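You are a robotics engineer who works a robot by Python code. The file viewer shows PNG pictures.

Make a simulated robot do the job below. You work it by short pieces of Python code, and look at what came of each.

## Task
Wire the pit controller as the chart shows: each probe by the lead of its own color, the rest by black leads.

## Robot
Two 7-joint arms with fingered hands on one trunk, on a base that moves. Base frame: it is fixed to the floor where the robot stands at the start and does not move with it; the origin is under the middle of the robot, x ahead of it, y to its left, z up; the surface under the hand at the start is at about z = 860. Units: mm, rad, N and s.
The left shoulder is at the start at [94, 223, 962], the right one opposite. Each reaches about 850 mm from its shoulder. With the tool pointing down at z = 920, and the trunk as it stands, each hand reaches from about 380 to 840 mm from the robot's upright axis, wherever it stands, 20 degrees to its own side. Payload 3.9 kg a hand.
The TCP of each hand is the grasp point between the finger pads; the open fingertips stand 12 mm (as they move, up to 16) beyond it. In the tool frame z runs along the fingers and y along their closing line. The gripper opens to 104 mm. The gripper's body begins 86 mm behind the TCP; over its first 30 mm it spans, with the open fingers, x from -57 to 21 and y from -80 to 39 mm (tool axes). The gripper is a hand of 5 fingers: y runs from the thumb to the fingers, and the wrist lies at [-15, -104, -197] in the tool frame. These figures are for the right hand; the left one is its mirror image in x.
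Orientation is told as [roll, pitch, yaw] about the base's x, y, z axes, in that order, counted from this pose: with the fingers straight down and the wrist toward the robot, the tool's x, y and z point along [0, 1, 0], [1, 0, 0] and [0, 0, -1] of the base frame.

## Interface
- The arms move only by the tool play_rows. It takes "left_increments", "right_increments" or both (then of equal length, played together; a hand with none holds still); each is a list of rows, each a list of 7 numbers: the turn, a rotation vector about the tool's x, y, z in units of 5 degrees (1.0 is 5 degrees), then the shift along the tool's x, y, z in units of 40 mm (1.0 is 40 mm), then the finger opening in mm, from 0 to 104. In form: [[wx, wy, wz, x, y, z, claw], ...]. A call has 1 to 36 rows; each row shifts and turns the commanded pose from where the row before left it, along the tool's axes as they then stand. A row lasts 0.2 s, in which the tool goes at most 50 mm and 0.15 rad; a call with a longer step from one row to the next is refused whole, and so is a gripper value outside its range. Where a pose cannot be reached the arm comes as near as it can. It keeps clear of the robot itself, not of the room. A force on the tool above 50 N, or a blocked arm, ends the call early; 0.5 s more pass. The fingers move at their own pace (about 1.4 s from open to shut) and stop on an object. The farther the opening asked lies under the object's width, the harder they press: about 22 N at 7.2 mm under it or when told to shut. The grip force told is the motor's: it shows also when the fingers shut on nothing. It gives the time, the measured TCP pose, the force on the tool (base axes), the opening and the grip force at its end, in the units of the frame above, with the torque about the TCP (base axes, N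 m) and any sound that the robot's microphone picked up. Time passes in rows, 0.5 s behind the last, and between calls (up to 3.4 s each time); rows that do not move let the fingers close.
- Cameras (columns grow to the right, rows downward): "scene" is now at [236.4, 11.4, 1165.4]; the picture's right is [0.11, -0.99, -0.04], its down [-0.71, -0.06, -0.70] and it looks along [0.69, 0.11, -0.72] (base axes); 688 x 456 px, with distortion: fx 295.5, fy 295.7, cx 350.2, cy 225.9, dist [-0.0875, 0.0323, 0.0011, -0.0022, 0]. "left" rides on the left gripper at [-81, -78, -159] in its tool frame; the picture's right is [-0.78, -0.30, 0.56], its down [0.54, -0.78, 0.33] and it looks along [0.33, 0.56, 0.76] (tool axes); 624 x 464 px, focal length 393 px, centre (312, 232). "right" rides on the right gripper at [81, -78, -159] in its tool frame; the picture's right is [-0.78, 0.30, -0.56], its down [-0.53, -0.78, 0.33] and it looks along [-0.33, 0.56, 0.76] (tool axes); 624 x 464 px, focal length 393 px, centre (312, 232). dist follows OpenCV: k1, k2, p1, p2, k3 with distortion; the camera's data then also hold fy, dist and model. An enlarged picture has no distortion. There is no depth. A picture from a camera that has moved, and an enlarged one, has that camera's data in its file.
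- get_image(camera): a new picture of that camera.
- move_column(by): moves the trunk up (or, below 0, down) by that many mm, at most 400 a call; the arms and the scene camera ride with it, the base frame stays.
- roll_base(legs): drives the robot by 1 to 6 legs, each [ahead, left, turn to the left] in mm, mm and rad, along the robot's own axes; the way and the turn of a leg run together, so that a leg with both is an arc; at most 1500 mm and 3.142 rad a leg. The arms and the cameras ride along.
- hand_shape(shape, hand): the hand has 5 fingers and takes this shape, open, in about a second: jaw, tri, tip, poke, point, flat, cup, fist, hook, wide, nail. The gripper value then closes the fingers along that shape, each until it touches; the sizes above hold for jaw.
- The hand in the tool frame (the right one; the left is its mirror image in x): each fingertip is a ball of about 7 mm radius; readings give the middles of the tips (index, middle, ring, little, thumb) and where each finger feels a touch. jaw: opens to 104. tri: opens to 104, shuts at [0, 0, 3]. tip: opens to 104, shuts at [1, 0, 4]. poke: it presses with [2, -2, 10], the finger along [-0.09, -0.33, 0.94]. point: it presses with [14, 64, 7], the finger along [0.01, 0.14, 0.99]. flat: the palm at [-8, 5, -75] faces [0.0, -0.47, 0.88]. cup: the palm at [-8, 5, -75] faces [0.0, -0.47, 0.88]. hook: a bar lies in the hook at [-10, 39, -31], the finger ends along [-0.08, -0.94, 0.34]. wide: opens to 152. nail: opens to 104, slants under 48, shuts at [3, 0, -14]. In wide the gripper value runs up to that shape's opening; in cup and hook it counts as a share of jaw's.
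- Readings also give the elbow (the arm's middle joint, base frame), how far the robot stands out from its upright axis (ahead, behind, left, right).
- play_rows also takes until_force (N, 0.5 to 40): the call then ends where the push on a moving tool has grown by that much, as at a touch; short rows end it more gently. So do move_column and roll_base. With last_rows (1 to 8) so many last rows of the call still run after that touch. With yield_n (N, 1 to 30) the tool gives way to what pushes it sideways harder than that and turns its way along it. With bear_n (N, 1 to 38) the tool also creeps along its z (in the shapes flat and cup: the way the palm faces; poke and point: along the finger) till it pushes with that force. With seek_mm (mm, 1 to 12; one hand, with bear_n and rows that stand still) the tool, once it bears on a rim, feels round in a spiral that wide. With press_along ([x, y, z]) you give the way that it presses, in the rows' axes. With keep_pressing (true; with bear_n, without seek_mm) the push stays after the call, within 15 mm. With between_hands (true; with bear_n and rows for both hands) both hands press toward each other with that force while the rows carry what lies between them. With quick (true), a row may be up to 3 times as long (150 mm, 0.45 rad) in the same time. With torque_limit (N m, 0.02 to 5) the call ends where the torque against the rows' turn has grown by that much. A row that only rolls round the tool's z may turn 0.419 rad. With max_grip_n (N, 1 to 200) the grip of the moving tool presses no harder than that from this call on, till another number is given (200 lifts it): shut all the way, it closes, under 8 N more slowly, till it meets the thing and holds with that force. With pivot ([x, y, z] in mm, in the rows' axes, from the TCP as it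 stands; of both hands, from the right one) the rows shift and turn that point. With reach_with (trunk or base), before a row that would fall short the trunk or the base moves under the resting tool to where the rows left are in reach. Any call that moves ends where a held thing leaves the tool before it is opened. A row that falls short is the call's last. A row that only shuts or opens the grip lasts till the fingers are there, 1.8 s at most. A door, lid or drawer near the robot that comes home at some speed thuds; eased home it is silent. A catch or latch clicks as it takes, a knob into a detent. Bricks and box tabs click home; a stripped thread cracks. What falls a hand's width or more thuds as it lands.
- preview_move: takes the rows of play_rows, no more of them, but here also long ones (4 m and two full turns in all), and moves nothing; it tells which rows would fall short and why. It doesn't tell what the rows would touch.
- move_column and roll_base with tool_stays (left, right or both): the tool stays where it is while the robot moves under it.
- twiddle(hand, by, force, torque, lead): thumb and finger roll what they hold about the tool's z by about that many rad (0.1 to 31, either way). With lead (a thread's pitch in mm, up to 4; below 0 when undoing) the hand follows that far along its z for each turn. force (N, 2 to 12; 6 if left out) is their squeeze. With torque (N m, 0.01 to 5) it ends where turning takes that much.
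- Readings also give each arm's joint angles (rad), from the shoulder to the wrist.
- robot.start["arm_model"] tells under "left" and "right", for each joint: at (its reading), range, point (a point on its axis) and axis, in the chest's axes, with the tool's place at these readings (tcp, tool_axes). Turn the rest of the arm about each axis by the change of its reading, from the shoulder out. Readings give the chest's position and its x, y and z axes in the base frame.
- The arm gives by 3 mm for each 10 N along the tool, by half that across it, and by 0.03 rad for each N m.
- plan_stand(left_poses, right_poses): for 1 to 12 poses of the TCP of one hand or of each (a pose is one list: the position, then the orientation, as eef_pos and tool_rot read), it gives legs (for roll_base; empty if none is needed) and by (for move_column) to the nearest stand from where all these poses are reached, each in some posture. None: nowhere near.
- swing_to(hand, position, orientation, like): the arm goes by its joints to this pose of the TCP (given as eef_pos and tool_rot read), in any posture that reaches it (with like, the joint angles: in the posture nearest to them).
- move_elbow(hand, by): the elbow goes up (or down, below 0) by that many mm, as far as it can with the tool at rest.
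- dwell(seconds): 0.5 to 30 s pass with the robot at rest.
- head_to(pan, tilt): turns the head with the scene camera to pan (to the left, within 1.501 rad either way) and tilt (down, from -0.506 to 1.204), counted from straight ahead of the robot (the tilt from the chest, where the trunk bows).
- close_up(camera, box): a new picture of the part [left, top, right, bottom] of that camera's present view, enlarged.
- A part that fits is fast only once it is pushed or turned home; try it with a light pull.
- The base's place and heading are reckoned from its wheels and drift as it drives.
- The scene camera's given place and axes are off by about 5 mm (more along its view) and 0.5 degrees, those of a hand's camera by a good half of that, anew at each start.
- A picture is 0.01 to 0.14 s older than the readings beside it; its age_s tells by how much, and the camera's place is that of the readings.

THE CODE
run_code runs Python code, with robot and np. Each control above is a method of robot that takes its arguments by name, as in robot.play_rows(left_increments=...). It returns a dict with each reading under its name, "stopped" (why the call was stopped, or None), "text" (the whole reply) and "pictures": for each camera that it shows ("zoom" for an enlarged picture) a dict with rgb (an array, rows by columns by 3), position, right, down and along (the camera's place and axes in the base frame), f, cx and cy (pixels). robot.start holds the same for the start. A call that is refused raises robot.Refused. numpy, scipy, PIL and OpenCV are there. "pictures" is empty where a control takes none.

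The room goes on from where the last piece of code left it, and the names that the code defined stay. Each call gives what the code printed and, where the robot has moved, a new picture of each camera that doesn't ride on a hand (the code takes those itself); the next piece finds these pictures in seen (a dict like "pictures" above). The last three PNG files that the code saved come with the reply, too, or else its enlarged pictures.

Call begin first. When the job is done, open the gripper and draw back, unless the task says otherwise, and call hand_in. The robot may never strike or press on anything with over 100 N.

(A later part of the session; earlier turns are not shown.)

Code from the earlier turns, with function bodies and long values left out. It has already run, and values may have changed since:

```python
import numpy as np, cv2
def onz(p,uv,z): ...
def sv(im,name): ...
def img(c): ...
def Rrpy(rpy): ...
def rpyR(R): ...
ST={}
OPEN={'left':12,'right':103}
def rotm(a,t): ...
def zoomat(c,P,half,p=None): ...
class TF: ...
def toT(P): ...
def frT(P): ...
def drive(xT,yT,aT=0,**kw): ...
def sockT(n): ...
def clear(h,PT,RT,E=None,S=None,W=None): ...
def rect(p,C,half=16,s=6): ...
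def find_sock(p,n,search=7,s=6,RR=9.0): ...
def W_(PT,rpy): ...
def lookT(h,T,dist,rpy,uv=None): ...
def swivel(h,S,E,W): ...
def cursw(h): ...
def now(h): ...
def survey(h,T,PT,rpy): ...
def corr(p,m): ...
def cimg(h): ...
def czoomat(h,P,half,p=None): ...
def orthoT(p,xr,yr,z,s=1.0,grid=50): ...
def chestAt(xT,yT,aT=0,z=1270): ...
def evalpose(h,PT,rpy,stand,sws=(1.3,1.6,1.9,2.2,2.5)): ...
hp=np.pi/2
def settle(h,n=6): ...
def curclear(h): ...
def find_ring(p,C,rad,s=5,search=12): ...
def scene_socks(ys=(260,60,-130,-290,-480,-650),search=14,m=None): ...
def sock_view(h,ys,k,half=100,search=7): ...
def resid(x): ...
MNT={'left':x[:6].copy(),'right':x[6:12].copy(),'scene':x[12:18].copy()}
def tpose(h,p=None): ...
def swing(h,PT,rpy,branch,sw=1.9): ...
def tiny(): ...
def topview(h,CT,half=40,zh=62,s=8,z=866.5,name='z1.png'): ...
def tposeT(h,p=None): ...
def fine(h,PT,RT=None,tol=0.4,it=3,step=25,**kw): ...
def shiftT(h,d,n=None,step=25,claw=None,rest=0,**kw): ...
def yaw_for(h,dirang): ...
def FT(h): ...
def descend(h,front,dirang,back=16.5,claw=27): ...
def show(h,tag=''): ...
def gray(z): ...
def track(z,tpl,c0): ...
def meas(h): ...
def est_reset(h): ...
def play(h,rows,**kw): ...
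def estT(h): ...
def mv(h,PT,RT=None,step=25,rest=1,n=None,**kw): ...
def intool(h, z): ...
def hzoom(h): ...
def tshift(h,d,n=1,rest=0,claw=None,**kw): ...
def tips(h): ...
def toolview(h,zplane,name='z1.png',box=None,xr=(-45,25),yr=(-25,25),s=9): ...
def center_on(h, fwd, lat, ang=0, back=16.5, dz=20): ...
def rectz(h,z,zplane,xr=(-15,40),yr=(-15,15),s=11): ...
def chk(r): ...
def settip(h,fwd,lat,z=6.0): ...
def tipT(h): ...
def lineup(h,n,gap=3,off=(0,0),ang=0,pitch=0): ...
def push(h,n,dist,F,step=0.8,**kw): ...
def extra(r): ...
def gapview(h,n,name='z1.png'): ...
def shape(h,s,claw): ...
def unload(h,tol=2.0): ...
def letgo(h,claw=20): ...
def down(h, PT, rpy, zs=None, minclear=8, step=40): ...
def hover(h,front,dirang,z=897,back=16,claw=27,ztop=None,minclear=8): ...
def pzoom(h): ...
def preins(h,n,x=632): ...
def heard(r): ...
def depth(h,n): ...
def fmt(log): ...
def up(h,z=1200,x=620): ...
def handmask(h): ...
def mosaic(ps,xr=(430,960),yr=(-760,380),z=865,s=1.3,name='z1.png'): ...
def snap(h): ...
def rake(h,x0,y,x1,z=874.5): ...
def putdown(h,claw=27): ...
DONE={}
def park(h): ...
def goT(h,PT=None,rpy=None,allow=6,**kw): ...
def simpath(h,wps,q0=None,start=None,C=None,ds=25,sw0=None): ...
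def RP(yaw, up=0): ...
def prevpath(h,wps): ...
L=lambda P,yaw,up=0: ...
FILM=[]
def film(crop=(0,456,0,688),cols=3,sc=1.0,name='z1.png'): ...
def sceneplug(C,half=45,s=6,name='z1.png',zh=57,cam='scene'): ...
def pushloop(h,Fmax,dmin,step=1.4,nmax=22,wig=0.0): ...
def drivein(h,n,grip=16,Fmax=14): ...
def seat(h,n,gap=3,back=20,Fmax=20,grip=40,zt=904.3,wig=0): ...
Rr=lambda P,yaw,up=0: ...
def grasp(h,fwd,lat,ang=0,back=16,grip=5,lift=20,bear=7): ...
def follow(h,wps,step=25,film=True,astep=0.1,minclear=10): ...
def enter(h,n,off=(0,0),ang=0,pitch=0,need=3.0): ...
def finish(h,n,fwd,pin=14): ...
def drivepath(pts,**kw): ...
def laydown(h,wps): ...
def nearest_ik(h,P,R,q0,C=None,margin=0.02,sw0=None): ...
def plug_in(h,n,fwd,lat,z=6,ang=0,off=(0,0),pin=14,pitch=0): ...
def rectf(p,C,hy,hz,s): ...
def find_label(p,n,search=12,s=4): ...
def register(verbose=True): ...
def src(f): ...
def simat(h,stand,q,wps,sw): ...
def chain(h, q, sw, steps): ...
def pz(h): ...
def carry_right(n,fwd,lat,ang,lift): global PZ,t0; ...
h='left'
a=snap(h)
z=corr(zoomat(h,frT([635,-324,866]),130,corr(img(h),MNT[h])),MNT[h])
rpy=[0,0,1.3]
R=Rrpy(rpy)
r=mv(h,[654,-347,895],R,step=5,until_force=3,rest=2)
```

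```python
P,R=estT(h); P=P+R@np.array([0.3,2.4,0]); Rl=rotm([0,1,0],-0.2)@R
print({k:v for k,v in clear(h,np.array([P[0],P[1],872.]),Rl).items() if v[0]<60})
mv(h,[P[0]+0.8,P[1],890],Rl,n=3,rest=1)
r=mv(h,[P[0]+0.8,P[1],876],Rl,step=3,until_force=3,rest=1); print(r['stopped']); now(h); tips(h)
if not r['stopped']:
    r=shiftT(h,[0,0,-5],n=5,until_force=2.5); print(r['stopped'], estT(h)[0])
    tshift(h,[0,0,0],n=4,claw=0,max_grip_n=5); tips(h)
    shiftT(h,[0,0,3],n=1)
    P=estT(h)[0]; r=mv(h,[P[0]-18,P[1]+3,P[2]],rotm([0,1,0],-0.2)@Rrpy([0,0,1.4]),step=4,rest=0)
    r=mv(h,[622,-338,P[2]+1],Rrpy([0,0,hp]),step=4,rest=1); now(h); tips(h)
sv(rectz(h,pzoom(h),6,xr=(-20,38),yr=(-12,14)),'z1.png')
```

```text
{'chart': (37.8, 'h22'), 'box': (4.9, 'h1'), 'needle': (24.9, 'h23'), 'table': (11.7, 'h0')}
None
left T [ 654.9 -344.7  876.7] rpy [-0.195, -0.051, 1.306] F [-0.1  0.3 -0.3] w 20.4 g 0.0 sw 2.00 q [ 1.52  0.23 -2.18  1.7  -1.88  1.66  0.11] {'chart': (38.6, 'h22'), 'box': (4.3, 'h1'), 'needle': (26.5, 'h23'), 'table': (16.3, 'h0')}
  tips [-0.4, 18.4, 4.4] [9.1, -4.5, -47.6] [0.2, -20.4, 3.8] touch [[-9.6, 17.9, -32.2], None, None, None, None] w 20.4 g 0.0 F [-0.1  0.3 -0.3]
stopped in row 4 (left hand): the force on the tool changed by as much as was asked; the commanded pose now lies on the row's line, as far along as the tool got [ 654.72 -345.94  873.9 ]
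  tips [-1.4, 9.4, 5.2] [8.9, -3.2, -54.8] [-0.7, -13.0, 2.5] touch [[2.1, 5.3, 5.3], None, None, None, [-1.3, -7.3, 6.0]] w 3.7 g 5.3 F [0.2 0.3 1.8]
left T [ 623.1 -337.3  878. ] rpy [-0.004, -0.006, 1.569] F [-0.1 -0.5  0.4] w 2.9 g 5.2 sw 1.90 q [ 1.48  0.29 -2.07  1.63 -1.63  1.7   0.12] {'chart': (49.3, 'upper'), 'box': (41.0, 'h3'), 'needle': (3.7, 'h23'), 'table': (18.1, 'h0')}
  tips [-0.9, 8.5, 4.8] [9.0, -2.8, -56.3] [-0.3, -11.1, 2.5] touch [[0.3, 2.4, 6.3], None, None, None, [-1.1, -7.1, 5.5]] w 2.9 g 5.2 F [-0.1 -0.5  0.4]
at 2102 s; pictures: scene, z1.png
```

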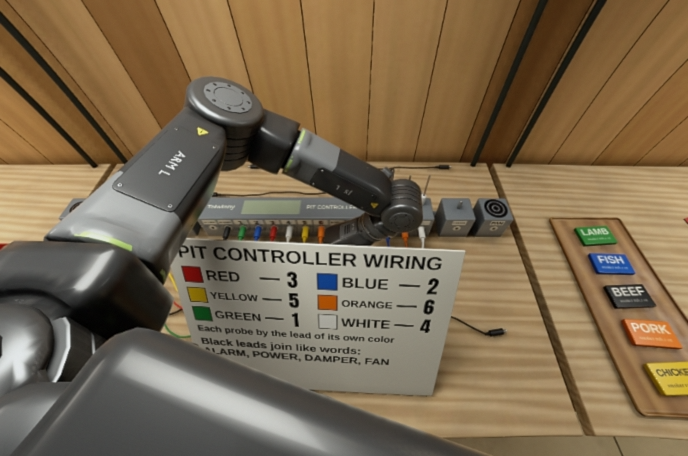

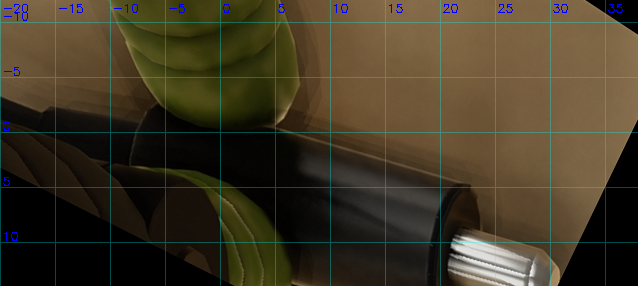

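```python
mv(h,[612,-340,877],Rrpy([0,0,hp]),step=4,rest=0); r=shiftT(h,[0,0,-6],n=5,until_force=2.5)
tshift(h,[0,0,0],n=2,claw=24,max_grip_n=200); shiftT(h,[0,0,50],step=15); shape(h,'tri',25)
_=hover(h,[632,-347],-0.28,claw=25,minclear=5)
```

```text
left T [ 617.4 -343.   898.6] rpy [0.0, 0.0, 1.294] F [-0.5 -0.6  0.8] w 25.2 g 0.0 sw 1.91 q [ 1.53  0.29 -2.08  1.77 -1.73  1.71 -0.  ] {'chart': (41.6, 'h22'), 'box': (36.6, 'h3'), 'needle': (36.3, 'h23'), 'table': (38.6, 'h0')}
at 2113 s; pictures: scene, z1.png
```

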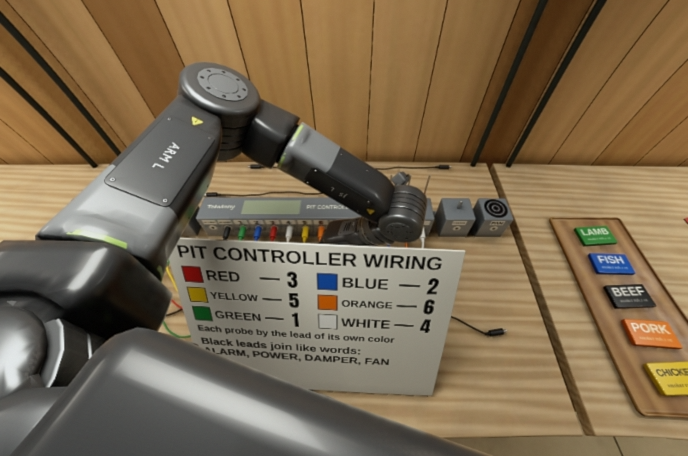

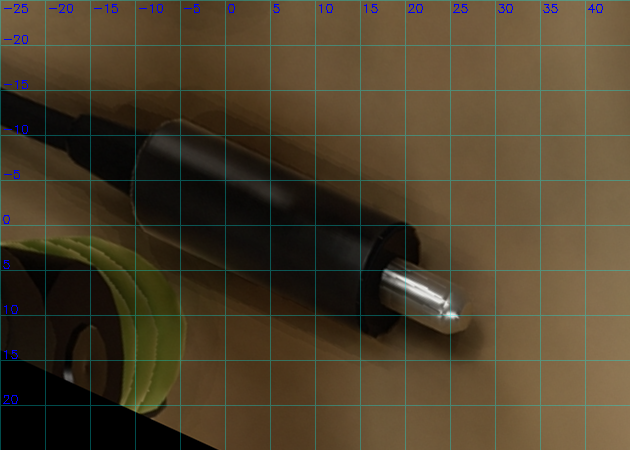

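```python
s=simpath(h,[L([620,-345,872],0.97)]); print(s); assert min(v[0] for v in s['worst'].values())>8
grasp(h,18.0,4.6,0.33,back=17.5,lift=30); t0=ST['time_s']
preins(h,'cDAMPER')
```

```text
{'ok': True, 'jump': 0.06, 'q2': 0.31, 'q': array([ 1.49,  0.31, -2.13,  1.83, -1.97,  1.66, -0.21]), 'sw': 1.91, 'dsw': 0.02, 'worst': {'chart': (13.1, 'h22'), 'box': (24.1, 'h3'), 'needle': (40.0, 'h23'), 'table': (12.0, 'h0')}}
touch z 871.6 [-0.2  0.   7.8]
  tips [-9.3, 9.4, 3.8] [8.9, 9.5, 5.2] [-0.7, -14.5, 3.4] touch [[-7.9, 4.2, 4.0], [8.7, 3.7, 5.4], None, None, [-0.3, -8.7, 4.0]] w 4.0 g 5.2 F [-0.4  1.  -0.1]
left T [ 632.5 -320.2  905.9] rpy [-0.003, -0.001, 1.575] F [ 0.5 -0.3 -0.8] w 3.5 g 4.6 sw 1.96 q [ 1.57  0.34 -2.1   1.69 -1.57  1.68  0.1 ] {'chart': (67.6, 'h11'), 'box': (31.8, 'h3'), 'needle': (31.0, 'h23'), 'table': (45.9, 'h0')}
  tips [-8.1, 8.3, 3.9] [7.9, 8.6, 4.4] [-0.7, -14.5, 3.4] touch [[-7.6, 3.5, 4.2], [9.6, 3.5, 4.6], None, None, [-0.4, -9.3, 5.6]] w 3.5 g 4.6 F [ 0.5 -0.3 -0.8]
at 2125 s; pictures: scene, z1.png
```

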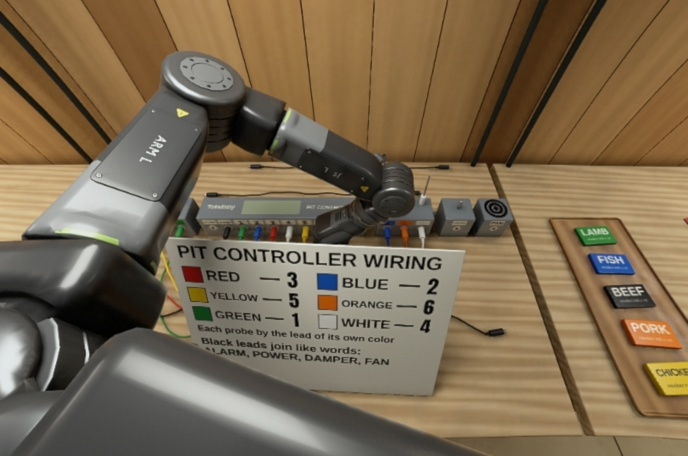

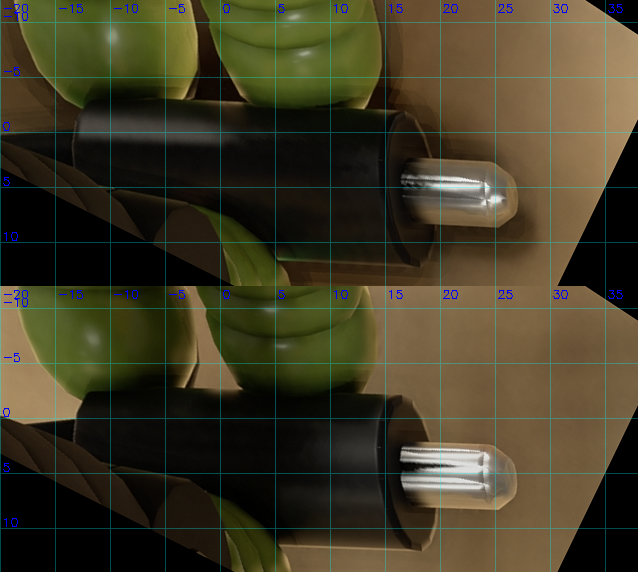

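```python
settip(h,27.0,5.3,5.8)
ok=enter(h,'cDAMPER',ang=0.025); print(ok)
if ok:
    tshift(h,[0,0,0],n=2,claw=0,max_grip_n=16); d,sn=pushloop(h,15,15.5,step=1.5); tips(h)
sv(rectz(h,pzoom(h),6,xr=(-20,38),yr=(-12,14)),'z1.png')
```

```text
>> ['stopped in row 2 (left hand): the held thing left the tool; the commanded pose is now the measured one']
False
at 2129 s; pictures: scene, z1.png
```

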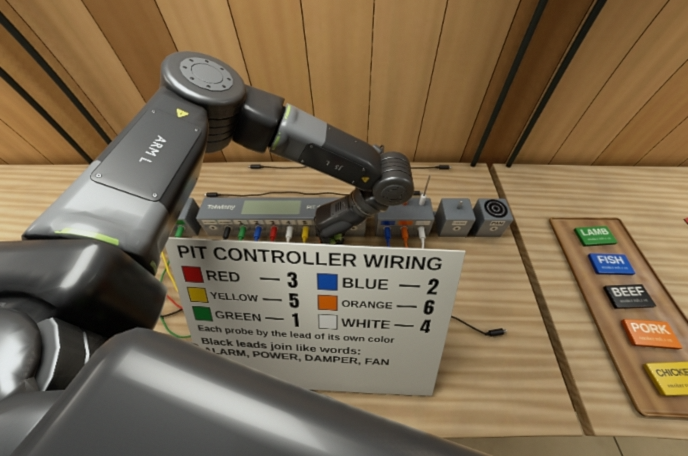

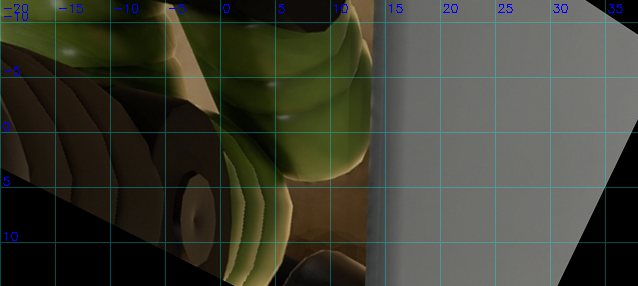

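```python
now(h); tips(h)
tshift(h,[0,0,0],n=2,claw=25,max_grip_n=200); shiftT(h,[-15,0,40],step=15)
goT(h,[600,-290,1010],[0,0,hp],quiet=True); a=snap(h); sv(a[1]['rgb'],'z2.png')
z=corr(zoomat(h,frT([625,-335,866]),140,corr(img(h),MNT[h])),MNT[h]); sv(orthoT(z,(540,700),(-410,-250),865.7,4.5,10),'z1.png')
goT(h,[600,-420,1050],[0,0,hp],quiet=True); a=snap(h); sv(a[1]['rgb'],'z3.png')
```

```text
left T [ 655.8 -320.1  905.1] rpy [-0.002, -0.003, 1.601] F [ 0.  -0.6  0.1] w 0.0 g 4.7 sw 1.97 q [ 1.57  0.34 -2.1   1.61 -1.57  1.69  0.04] {'chart': (70.5, 'upper'), 'box': (9.4, 'h3'), 'needle': (32.8, 'h23'), 'table': (45.2, 'h0')}
  tips [-7.6, 4.2, 3.7] [9.0, 2.7, 4.4] [-0.5, -6.6, 2.6] touch [[-8.9, 2.7, 3.2], [9.3, 4.4, 3.8], None, None, [-0.5, -9.6, 5.1]] w 0.0 g 4.7 F [ 0.  -0.6  0.1]
at 2135 s; pictures: scene, z2.png, z1.png, z3.png
```

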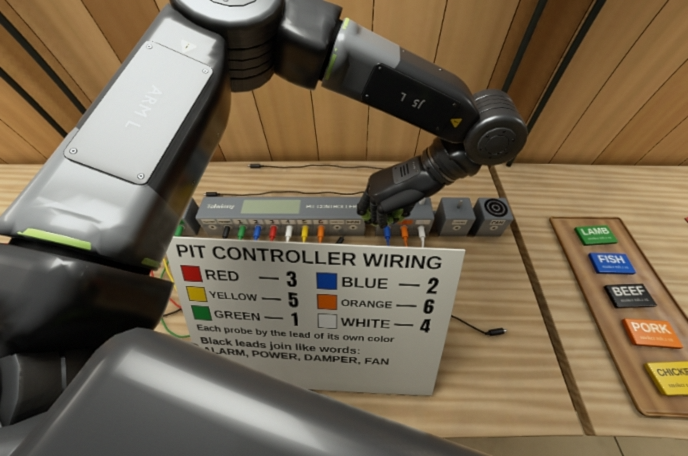

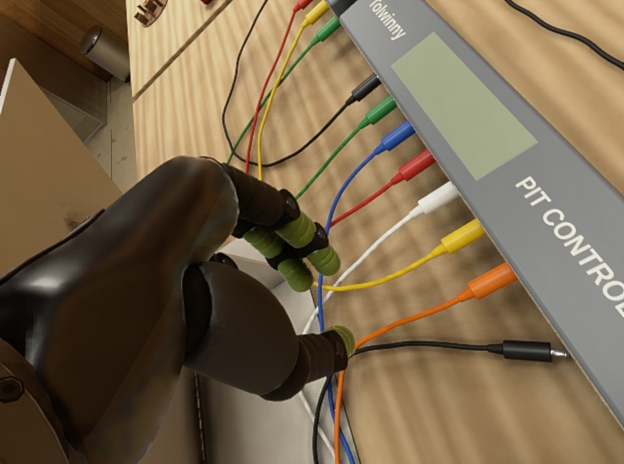

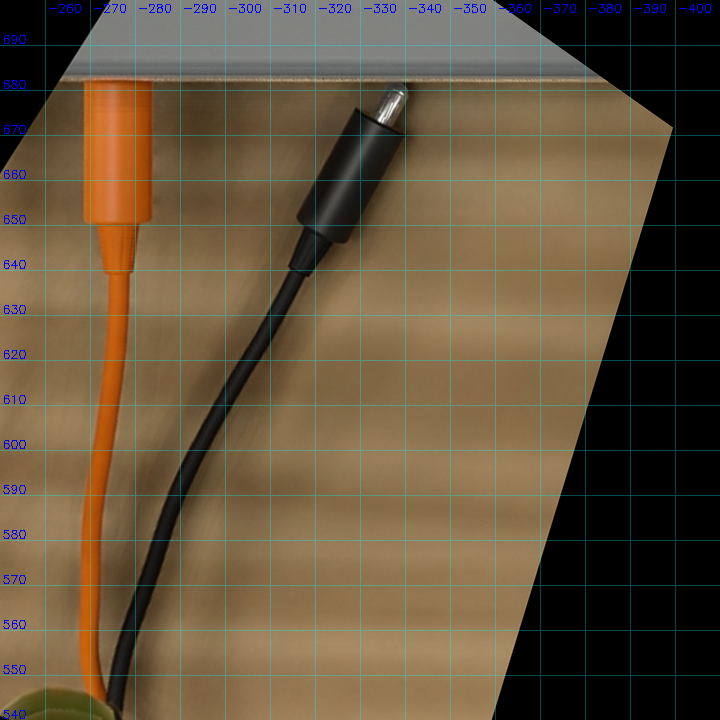

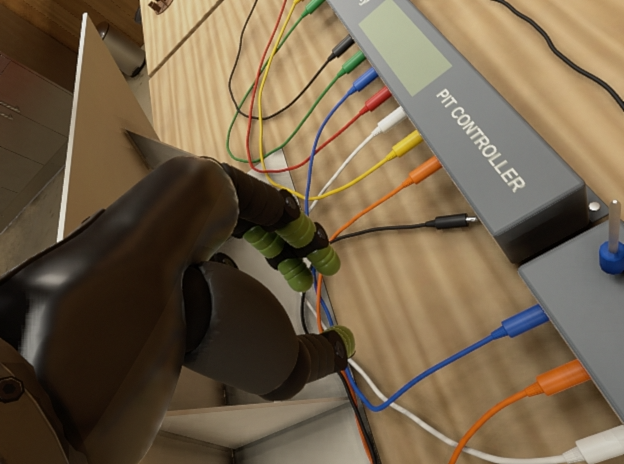

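```python
goT(h,[615,-361,1000],[0,0,hp],quiet=True); shape(h,'tip',84); tshift(h,[0,0,0],n=3); tips(h)
Rl=rotm([0,1,0],-0.2)@Rrpy([0,0,hp]); ti=np.array(ST[h+'_fingertips'][0])
Pt=np.array([665.5,-312,868.5])-Rl@ti; print(Pt,{k:v for k,v in clear(h,Pt,Rl).items() if v[0]<60})
chk(goT(h,[Pt[0]-14,Pt[1],965],rpyR(Rl),quiet=True,minclear=5)); mv(h,Pt+[-10,0,60],Rl,rest=1)
r=mv(h,Pt+[0,0,0.5],Rl,step=4,until_force=2.5,rest=1); print(r['stopped']); now(h); tips(h)
sv(img(h)['rgb'],'z1.png')
```

```text
tips [0.8, 48.6, 4.5] [8.7, -3.7, -46.8] [-0.1, -50.2, 2.6] touch [[-8.9, 2.7, 3.2], [9.3, 4.4, 3.8], None, None, [-0.5, -9.6, 5.1]] w 83.3 g 0.0 F [-1.5 -0.9 -0.1]
[ 665.39 -360.6   873.07] {'box': (1.4, 'h1'), 'needle': (1.5, 'h23'), 'table': (11.1, 'h0')}
None
left T [ 666.7 -361.3  872.8] rpy [-0.199, 0.002, 1.572] F [-0.1  0.1  0.5] w 83.3 g 0.0 sw 2.01 q [ 1.48  0.17 -2.17  1.49 -1.72  1.62  0.2 ] {'chart': (62.6, 'upper'), 'box': (0.1, 'h1'), 'needle': (0.8, 'h23'), 'table': (10.8, 'h0')}
  tips [0.8, 48.6, 4.5] [8.7, -3.7, -46.8] [-0.1, -50.2, 2.6] touch [[-8.9, 2.7, 3.2], [9.3, 4.4, 3.8], None, None, [-0.5, -9.6, 5.1]] w 83.3 g 0.0 F [-0.1  0.1  0.5]
at 2147 s; pictures: scene, z1.png
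```

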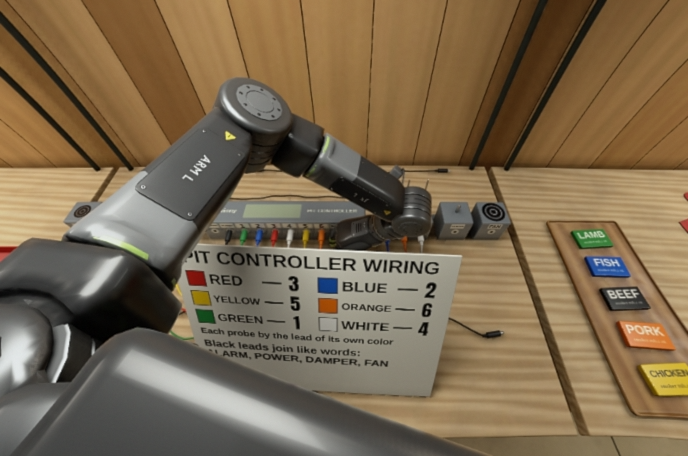

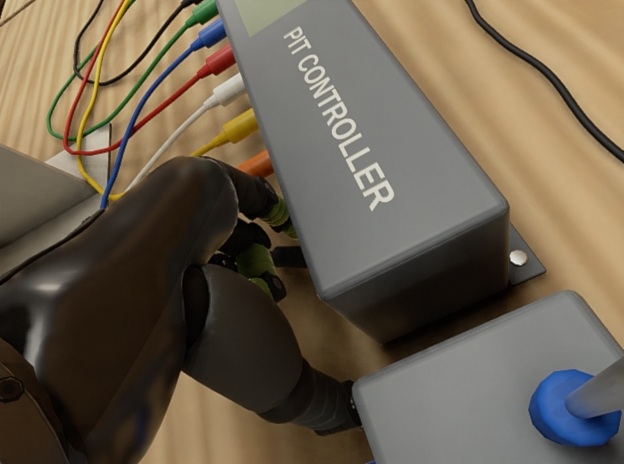

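```python
R=estT(h)[1]; d=R.T@np.array([-15,0,0.])/10/40
rows=[[0,0,0,*d,float(c)] for c in np.linspace(80,36,10)]; OPEN[h]=36
r=play(h,rows,until_force=5); print(r['stopped']); tshift(h,[0,0,0],n=2); now(h); tips(h)
shiftT(h,[-3,2,0],n=1); shiftT(h,[-12,0,60],step=15)
goT(h,[600,-320,1010],[0,0,hp],quiet=True,minclear=5); a=snap(h)
z=corr(zoomat(h,frT([640,-345,866]),120,corr(img(h),MNT[h])),MNT[h]); sv(orthoT(z,(580,700),(-410,-270),865.7,5,10),'z1.png')
```

```text
None
left T [ 650.4 -360.2  873.4] rpy [-0.199, 0.002, 1.572] F [-0.1  0.  -0.7] w 33.1 g 0.2 sw 1.99 q [ 1.48  0.17 -2.17  1.54 -1.72  1.63  0.25] {'chart': (62.1, 'upper'), 'box': (16.4, 'h1'), 'needle': (10.1, 'h23'), 'table': (11.4, 'h0')}
  tips [-0.3, 25.0, 3.4] [8.1, -4.1, -47.4] [0.5, -25.3, 3.4] touch [[-8.9, 2.7, 3.2], [9.3, 4.4, 3.8], None, None, [-0.5, -9.6, 5.1]] w 33.1 g 0.2 F [-0.1  0.  -0.7]
at 2154 s; pictures: scene, z1.png
```

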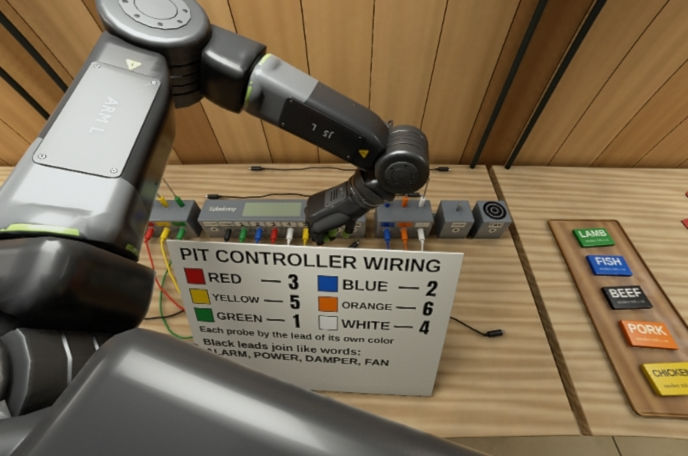

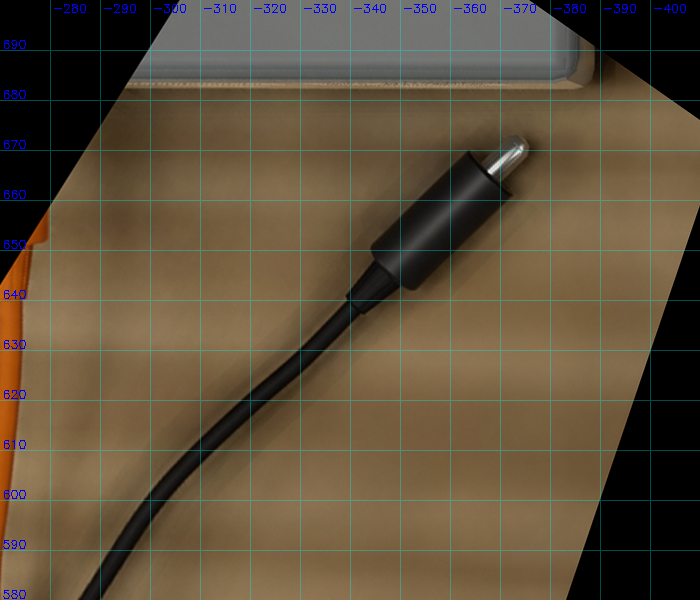

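```python
shape(h,'tip',23); Rl=rotm([0,1,0],-0.2)@Rrpy([0,0,1.2])
Pt=np.array([652.3,-354.8,866.5])-Rl@np.array([0,-1.5,6.]); print(Pt,{k:v for k,v in clear(h,Pt,Rl).items() if v[0]<60})
chk(goT(h,[Pt[0]-10,Pt[1],965],rpyR(Rl),quiet=True,minclear=5)); mv(h,Pt+[-6,0,50],Rl,rest=1)
r=mv(h,Pt+[0,0,4],Rl,step=4,until_force=3,rest=1); print(r['stopped']); now(h)
if not r['stopped']:
    r=shiftT(h,[0,0,-6],n=6,until_force=2.5); print(estT(h)[0])
    tshift(h,[0,0,0],n=4,claw=0,max_grip_n=5); tips(h)
    shiftT(h,[0,0,3],n=1)
    P=estT(h)[0]; r=mv(h,[P[0]-16,P[1]+8,P[2]],rotm([0,1,0],-0.2)@Rrpy([0,0,1.3]),step=4,rest=0)
    r=mv(h,[620,-334,P[2]],rotm([0,1,0],-0.1)@Rrpy([0,0,1.4]),step=4,rest=1); now(h); tips(h)
    r=shiftT(h,[0,0,-6],n=5,until_force=2.5)
    tshift(h,[0,0,0],n=2,claw=24,max_grip_n=200); shiftT(h,[0,0,50],step=15); shape(h,'tri',25)
    _=hover(h,[639,-345],-0.5,claw=25,minclear=5)
```

```text
[ 651.64 -353.4   872.49] {'chart': (26.2, 'h22'), 'box': (5.1, 'h1'), 'needle': (38.1, 'h23'), 'table': (12.8, 'h0')}
None
left T [ 652.2 -353.9  878.5] rpy [-0.185, -0.072, 1.207] F [-0.1 -0.2  0.6] w 22.6 g 0.1 sw 1.98 q [ 1.5   0.21 -2.18  1.71 -1.94  1.68  0.06] {'chart': (27.6, 'h22'), 'box': (4.5, 'h1'), 'needle': (39.1, 'h23'), 'table': (18.9, 'h0')}
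[ 652.24 -354.22  874.25]
  tips [-1.1, 9.8, 4.6] [9.6, -3.0, -54.9] [0.3, -12.2, 1.8] touch [[1.2, 6.3, 6.8], None, None, None, [-2.2, -7.1, 4.2]] w 8.8 g 5.1 F [0.5 0.1 1.6]
left T [ 619.5 -332.8  877. ] rpy [-0.097, -0.015, 1.405] F [ 0.1 -0.1 -0.2] w 8.4 g 5.2 sw 1.91 q [ 1.47  0.29 -2.11  1.74 -1.8   1.7   0.16] {'chart': (33.1, 'h22'), 'box': (41.3, 'h3'), 'needle': (32.0, 'h23'), 'table': (16.5, 'h0')}
  tips [-1.2, 8.8, 3.8] [8.6, -1.8, -56.6] [-1.8, -11.2, 2.4] touch [[0.2, 4.6, 6.4], None, None, None, [-2.3, -6.5, 4.4]] w 8.4 g 5.2 F [ 0.1 -0.1 -0.2]
left T [ 624.7 -337.7  896.3] rpy [-0.0, 0.003, 1.07] F [ 0.4  0.1 -0.1] w 22.9 g 0.1 sw 1.94 q [ 1.54  0.32 -2.13  1.84 -1.88  1.67 -0.15] {'chart': (28.0, 'h22'), 'box': (22.1, 'h3'), 'needle': (50.0, 'h23'), 'table': (36.2, 'h0')}
at 2178 s; pictures: scene, z1.png
```

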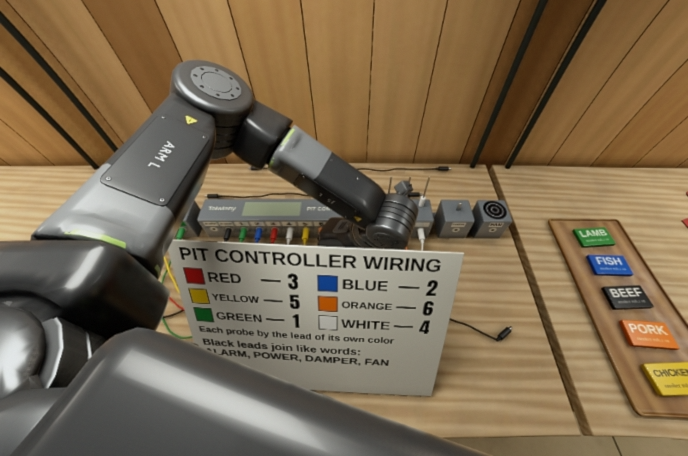

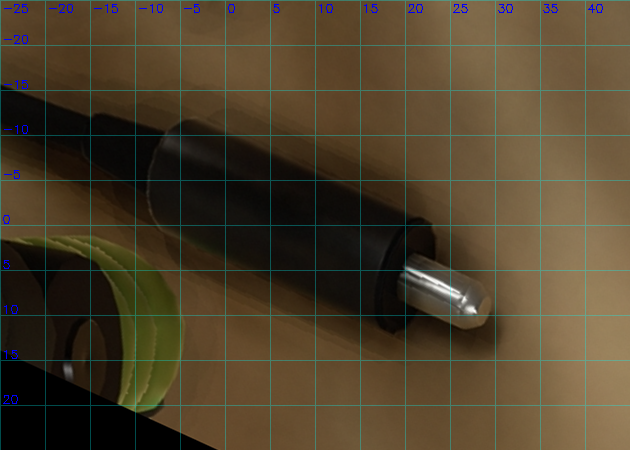

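```python
s=simpath(h,[L([627,-340,872],0.9)]); print(s); assert min(v[0] for v in s['worst'].values())>8
tshift(h,[0,0,0],n=2,claw=28)
grasp(h,20.8,0.1,0.17,back=16,lift=30); t0=ST['time_s']
preins(h,'cDAMPER')
```

```text
{'ok': True, 'jump': 0.08, 'q2': 0.33, 'q': array([ 1.49,  0.33, -2.15,  1.84, -2.03,  1.64, -0.27]), 'sw': 1.92, 'dsw': 0.01, 'worst': {'chart': (14.4, 'h22'), 'box': (15.3, 'h3'), 'needle': (54.0, 'h23'), 'table': (12.0, 'h0')}}
touch z 872.3 [-0.7 -4.6  4. ]
  tips [-9.3, 8.2, 4.1] [8.2, 10.4, 3.7] [-0.8, -14.3, 3.1] touch [[-8.9, 3.3, 3.8], [9.3, 4.5, 4.2], None, None, [-0.7, -9.3, 3.9]] w 5.7 g 5.3 F [ 0.3  0.3 -0.3]
left T [ 631.5 -321.8  905.5] rpy [0.002, -0.003, 1.568] F [ 0.4 -0.2 -0.8] w 6.2 g 5.5 sw 1.94 q [ 1.54  0.34 -2.09  1.68 -1.6   1.7   0.09] {'chart': (67.3, 'h11'), 'box': (32.3, 'h3'), 'needle': (28.8, 'h23'), 'table': (45.6, 'h1')}
  tips [-8.0, 6.3, 3.9] [8.2, 10.4, 3.7] [0.0, -15.4, 4.0] touch [[-6.7, 2.2, 3.7], [10.3, 3.9, 4.2], None, None, [0.0, -8.9, 3.4]] w 6.2 g 5.5 F [ 0.4 -0.2 -0.8]
at 2190 s; pictures: scene, z1.png
```

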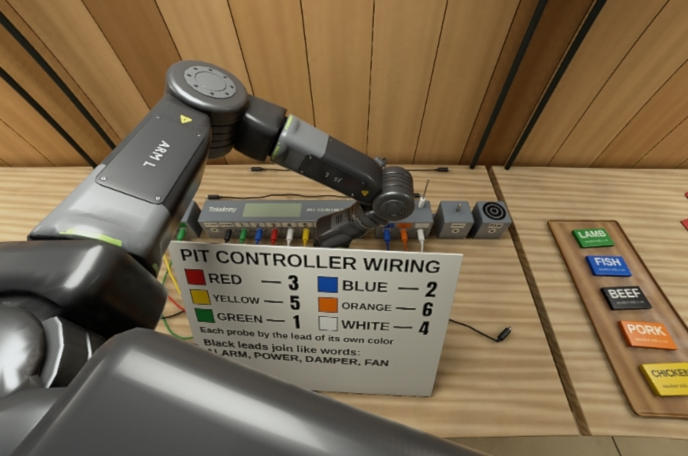

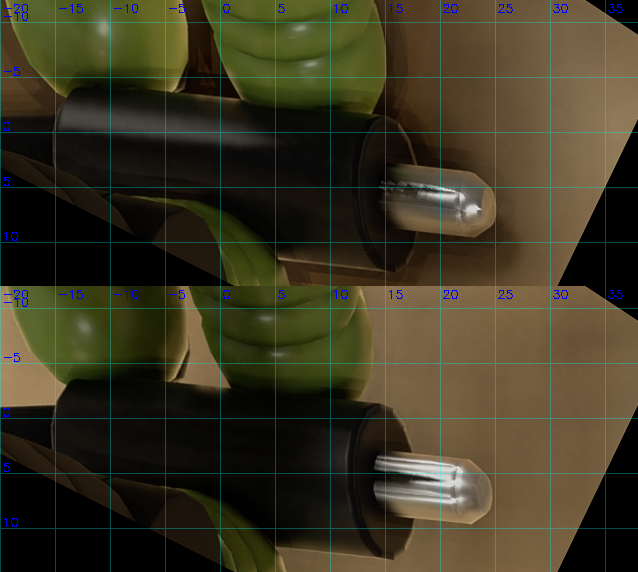

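```python
settip(h,24.8,6.8,5.6)
ok=enter(h,'cDAMPER',ang=0.09); print(ok)
if ok:
    tshift(h,[0,0,0],n=2,claw=0,max_grip_n=16); d,sn=pushloop(h,15,14,step=1.5); tips(h)
sv(rectz(h,pzoom(h),6,xr=(-20,38),yr=(-12,14)),'z1.png')
```

```text
enter cDAMPER (0, 0) -0.3:-0 0.9:-0 2.1:-2 1.9:-4 [-4.1  1.  -0.9]
False
at 2195 s; pictures: scene, z1.png
```

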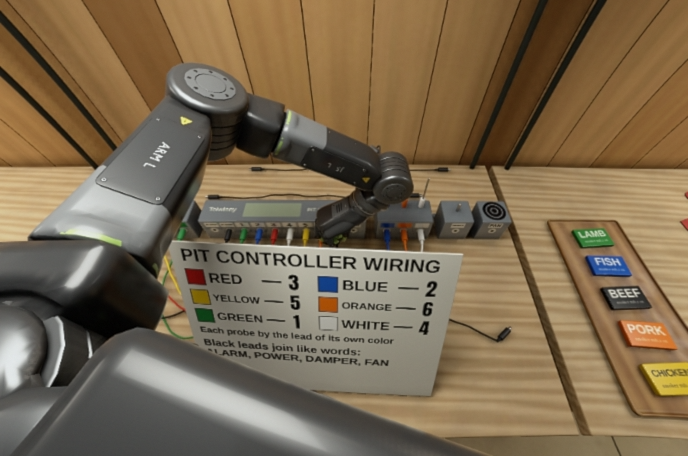

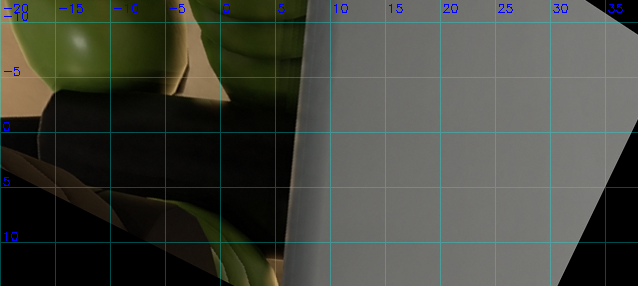

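```python
z=czoomat('scene',frT(sockT('cDAMPER')),57); sv(rect(z,sockT('cDAMPER'),30,10),'z1.png'); tips(h); now(h)
```

```text
Traceback (most recent call last):
  File "code168", line 2, in <module>
    z=czoomat('scene',frT(sockT('cDAMPER')),57); sv(rect(z,sockT('cDAMPER'),30,10),'z1.png'); tips(h); now(h)
                                                 ~~^^^^^^^^^^^^^^^^^^^^^^^^^^^^^^^^^^^^^^^^^
  File "code3", line 47, in sv
    def sv(im,name): Image.fromarray(im).save(name)
                     ~~~~~~~~~~~~~~~^^^^
AttributeError: 'tuple' object has no attribute '__array_interface__'
at 2195 s; pictures: 4333_zoom.png
```

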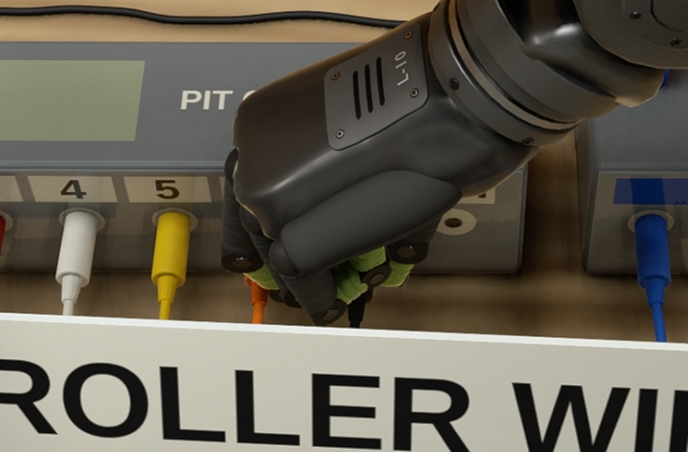

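```python
def probe(h,n,steps):
    for d in steps:
        r=shiftT(h,d,n=2,rest=2); print(d,'depth %.1f'%depth(h,n),FT(h).round(1),r['stopped'])
        if r['stopped'] or FT(h)[0]<-6: break
probe(h,'cDAMPER',[[0,0,0],[0,0.6,-0.6],[0,0.5,-0.5],[0.7,0,0],[0.7,0,0]])
sv(rectz(h,pzoom(h),6,xr=(-20,38),yr=(-12,14)),'z1.png')
```

```text
[0, 0, 0] depth 1.9 [-3.4  0.4 -0.3] None
[0, 0.6, -0.6] depth 2.0 [-2.2  1.1  0.2] None
[0, 0.5, -0.5] depth 2.1 [-2.7  0.1  0. ] None
[0.7, 0, 0] depth 2.9 [-3.6  0.4  1. ] None
[0.7, 0, 0] depth 3.0 [-4.2  0.3 -0.3] None
at 2200 s; pictures: scene, z1.png
```

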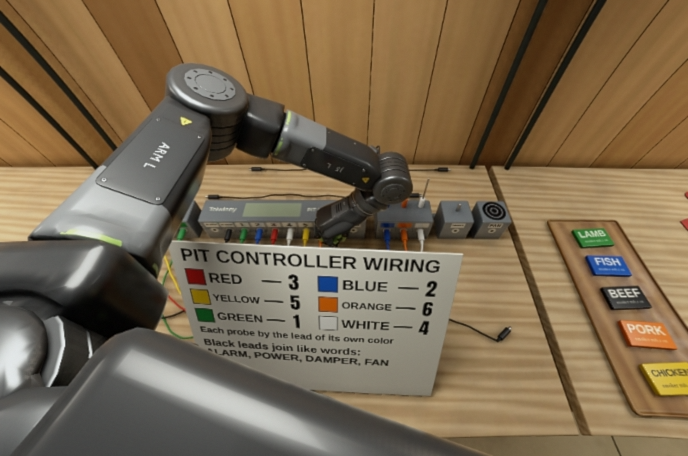

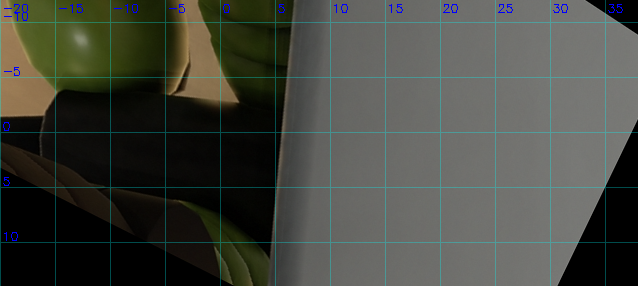

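```python
tshift(h,[0,0,0],n=2,claw=0,max_grip_n=18); d,sn=pushloop(h,16,14,step=1.4); tips(h)
sv(rectz(h,pzoom(h),6,xr=(-25,38),yr=(-12,14)),'z1.png')
```

```text
>> ['heard: snap']
  push 21.2:-5,0,0 20.8:-6,-1,0 20.5:-7,-0,1 20.3:-9,-0,0 20.1:-9,-1,-0 18.1:-12,-0,1 15.7:-10,1,1 15.4:-12,0,0 15.1:-13,-0,1 snap 3
  tips [-8.3, 6.2, 4.1] [8.2, 9.5, 3.2] [0.6, -14.1, 2.8] touch [[-7.8, 1.9, 4.6], [10.0, 3.9, 3.4], None, None, [0.8, -8.8, 5.1]] w 2.8 g 17.7 F [-13.4  -0.1   1. ]
at 2209 s; pictures: scene, z1.png
```

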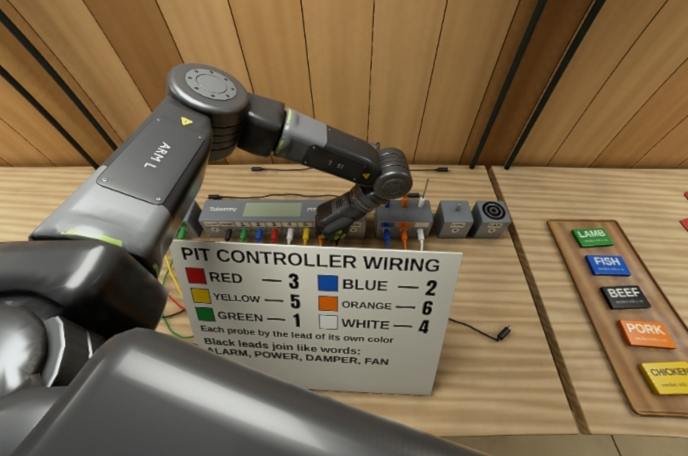

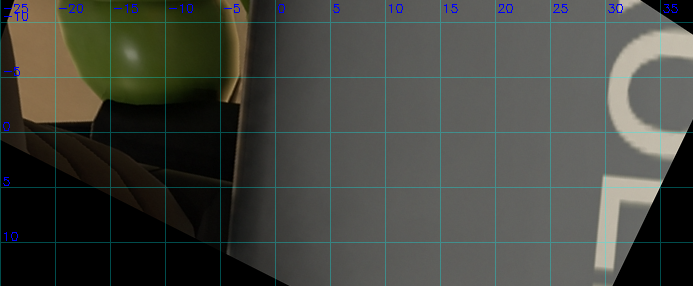

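```python
letgo(h); im,p=gapview(h,'cDAMPER',None); sv(im,'z2.png'); DONE['cDAMPER']=3
up('left'); shape('left','tri',27); goT('left',[690,-150,1230],[0,0,1.0])
p=corr(img('scene'),MNT['scene']); c=toT(onz(p,(503,334),865.7)); print(c)
sceneplug([round(c[0]/10)*10,round(c[1]/10)*10],half=50)
```

```text
left T [ 691.3 -148.6 1230.6] rpy [0.003, -0.003, 1.0] F [ 0.1 -0.2  0.4] w 24.3 g 0.1 sw 1.90 q [ 2.53  0.94 -2.22  2.03 -1.57  1.89 -1.01] {}
[ 446.78 -667.62  865.7 ]
at 2223 s; pictures: scene, z2.png, z1.png
```

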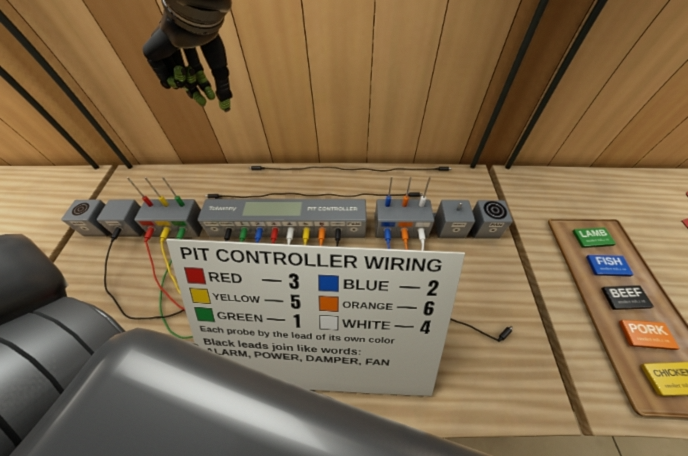

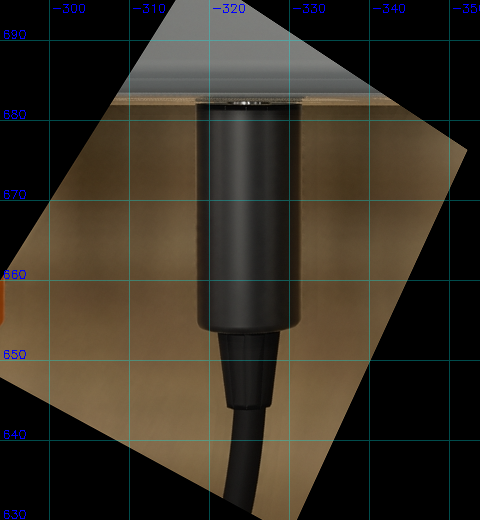

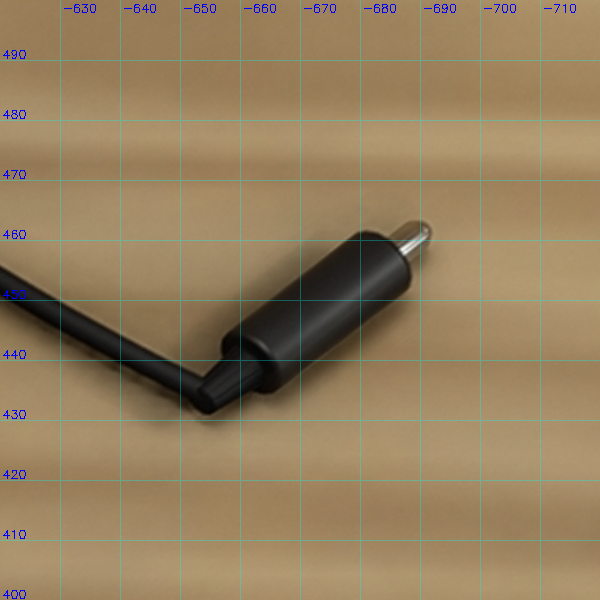

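```python
drive(195,-325,-0.05); register(); h='right'; shape(h,'tri',27); da=-0.924
wp=[Rr([520,-680,1150],-1.9),Rr([446,-671,1000],da-hp)]
car=[Rr([470,-665,960],-2.3),Rr([560,-630,990],-1.9),Rr([620,-608,980],-hp)]
print(simpath(h,wp+[Rr([446,-671,877],da-hp)]+car+[Rr([660,-605,905],-hp)]))
follow(h,wp,step=40,film=False,astep=0.14)
_=hover(h,[456,-684],da)
```

```text
base T [ 197.6  -332.58    0.  ] -0.049 stop None []
reg n=29 shift [ 0.55 -1.56 -3.34] rms 0.08 base [ 197. -332.    0.]
{'ok': True, 'jump': 0.12, 'q2': 1.0, 'q': array([ 1.5 ,  0.52, -2.01,  1.52, -1.96,  1.65, -0.52]), 'sw': 1.89, 'dsw': 0.03, 'worst': {'chart': (44.8, 'h22'), 'box': (4.0, 'h3'), 'needle': (20.5, 'h23'), 'table': (17.0, 'h0')}}
  at [ 445. -672. 1000.] t 2231.1 tz [5.5, 5.3, 4.6]
right T [ 446.6 -671.1  897. ] rpy [-0.002, 0.0, -2.495] F [ 0.2 -0.9 -1.1] w 28.5 g 0.1 sw 1.99 q [ 1.59  0.92 -2.22  2.01 -1.58  1.58  0.4 ] {'chart': (54.5, 'h22'), 'table': (37.0, 'h1')}
at 2234 s; pictures: scene, z1.png
```

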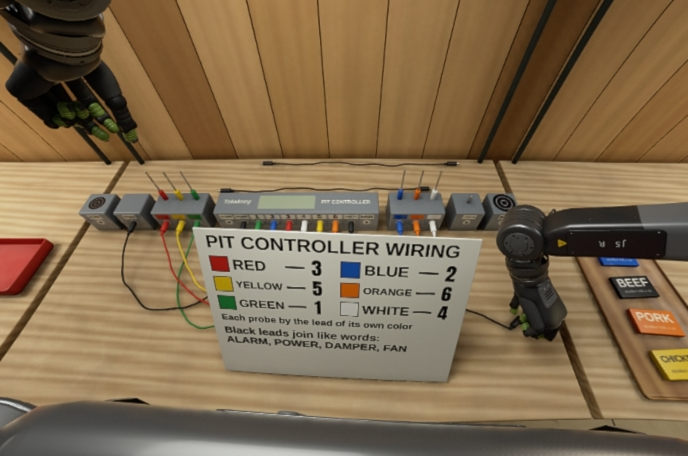

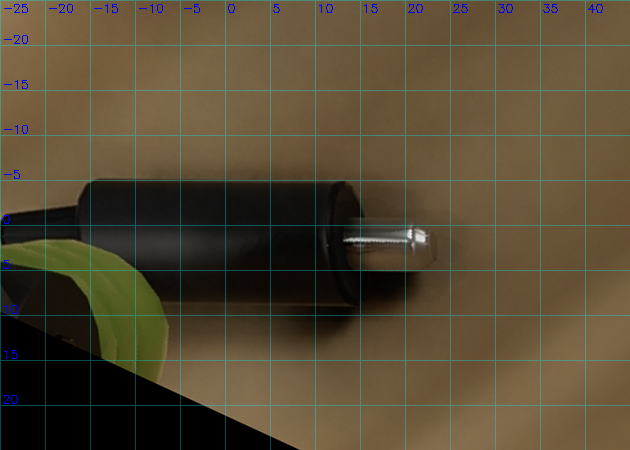

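```python
grasp(h,13.2,-0.1,0.01,back=15.3,lift=20); t0=ST['time_s']
FILM.clear(); follow(h,car,step=25,film=False)
preins(h,'DAMPER'); print(ST['time_s']-t0)
```

```text
touch z 870.8 [ 1.1 -1.   7.1]
  tips [9.0, 8.5, 3.8] [-9.1, 9.0, 3.8] [0.9, -13.9, 3.8] touch [[8.6, 4.0, 4.8], [-8.8, 3.5, 4.5], None, None, [0.6, -7.9, 3.4]] w 6.1 g 5.0 F [-0.3  0.   0.2]
  at [ 619. -606.  979.] t 2244.4 tz [4.1, 4.9, 4.2]
right T [ 630.1 -606.2  907.6] rpy [0.004, 0.001, -1.569] F [ 0.3  0.3 -0.6] w 6.1 g 4.7 sw 1.98 q [ 1.59  0.55 -2.13  1.67 -1.9   1.61 -0.41] {'chart': (67.8, 'fore'), 'box': (34.0, 'h3'), 'needle': (21.7, 'h23'), 'table': (47.5, 'h0')}
  tips [9.0, 8.5, 3.8] [-9.1, 9.0, 3.8] [0.9, -13.9, 3.8] touch [[8.8, 3.8, 4.2], [-8.9, 3.6, 4.9], None, None, [0.0, -7.9, 4.5]] w 6.1 g 4.7 F [ 0.3  0.3 -0.6]
6.799999999999727
at 2247 s; pictures: scene, z1.png
```

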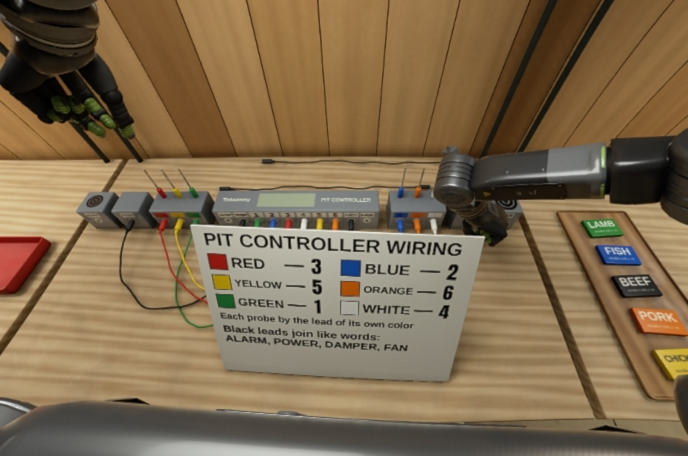

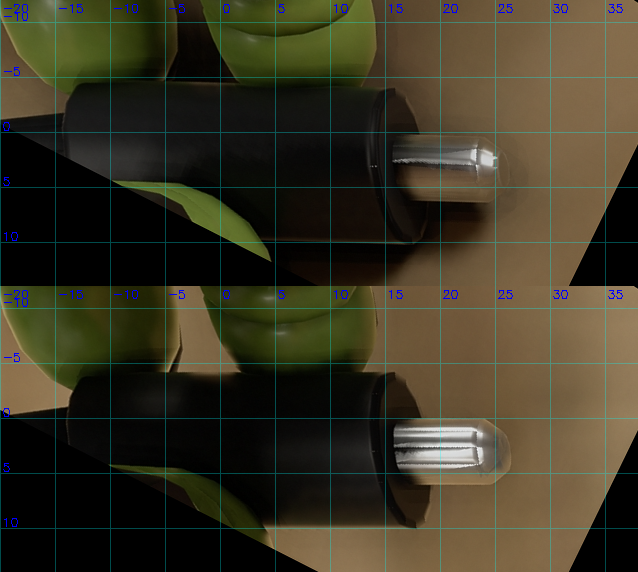

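```python
def black_in(h,n,fwd,lat,z,ang,pitch=0,off=(0,0)):
    settip(h,fwd,lat,z)
    ok=enter(h,n,ang=ang,pitch=pitch,off=off); print(ok)
    if ok: return black_push(h,n)
    sv(rectz(h,pzoom(h),6,xr=(-25,38),yr=(-12,14)),'z1.png')
def black_push(h,n):
    tshift(h,[0,0,0],n=2,claw=0,max_grip_n=18); d,sn=pushloop(h,16,14,step=1.4); tips(h)
    if sn:
        letgo(h); im,p=gapview(h,n,None); sv(im,'z1.png'); DONE[n]=sn
    else: sv(rectz(h,pzoom(h),6,xr=(-25,38),yr=(-12,14)),'z1.png')
    return sn
print(black_in(h,'DAMPER',26.4,3.0,5.4,0.01))
```

```text
enter DAMPER (0, 0) -1.5:-1 -0.1:-2 0.4:-4 0.7:-5 [-4.7 -0.  -0.3]
False
None
at 2252 s; pictures: scene, z1.png
```

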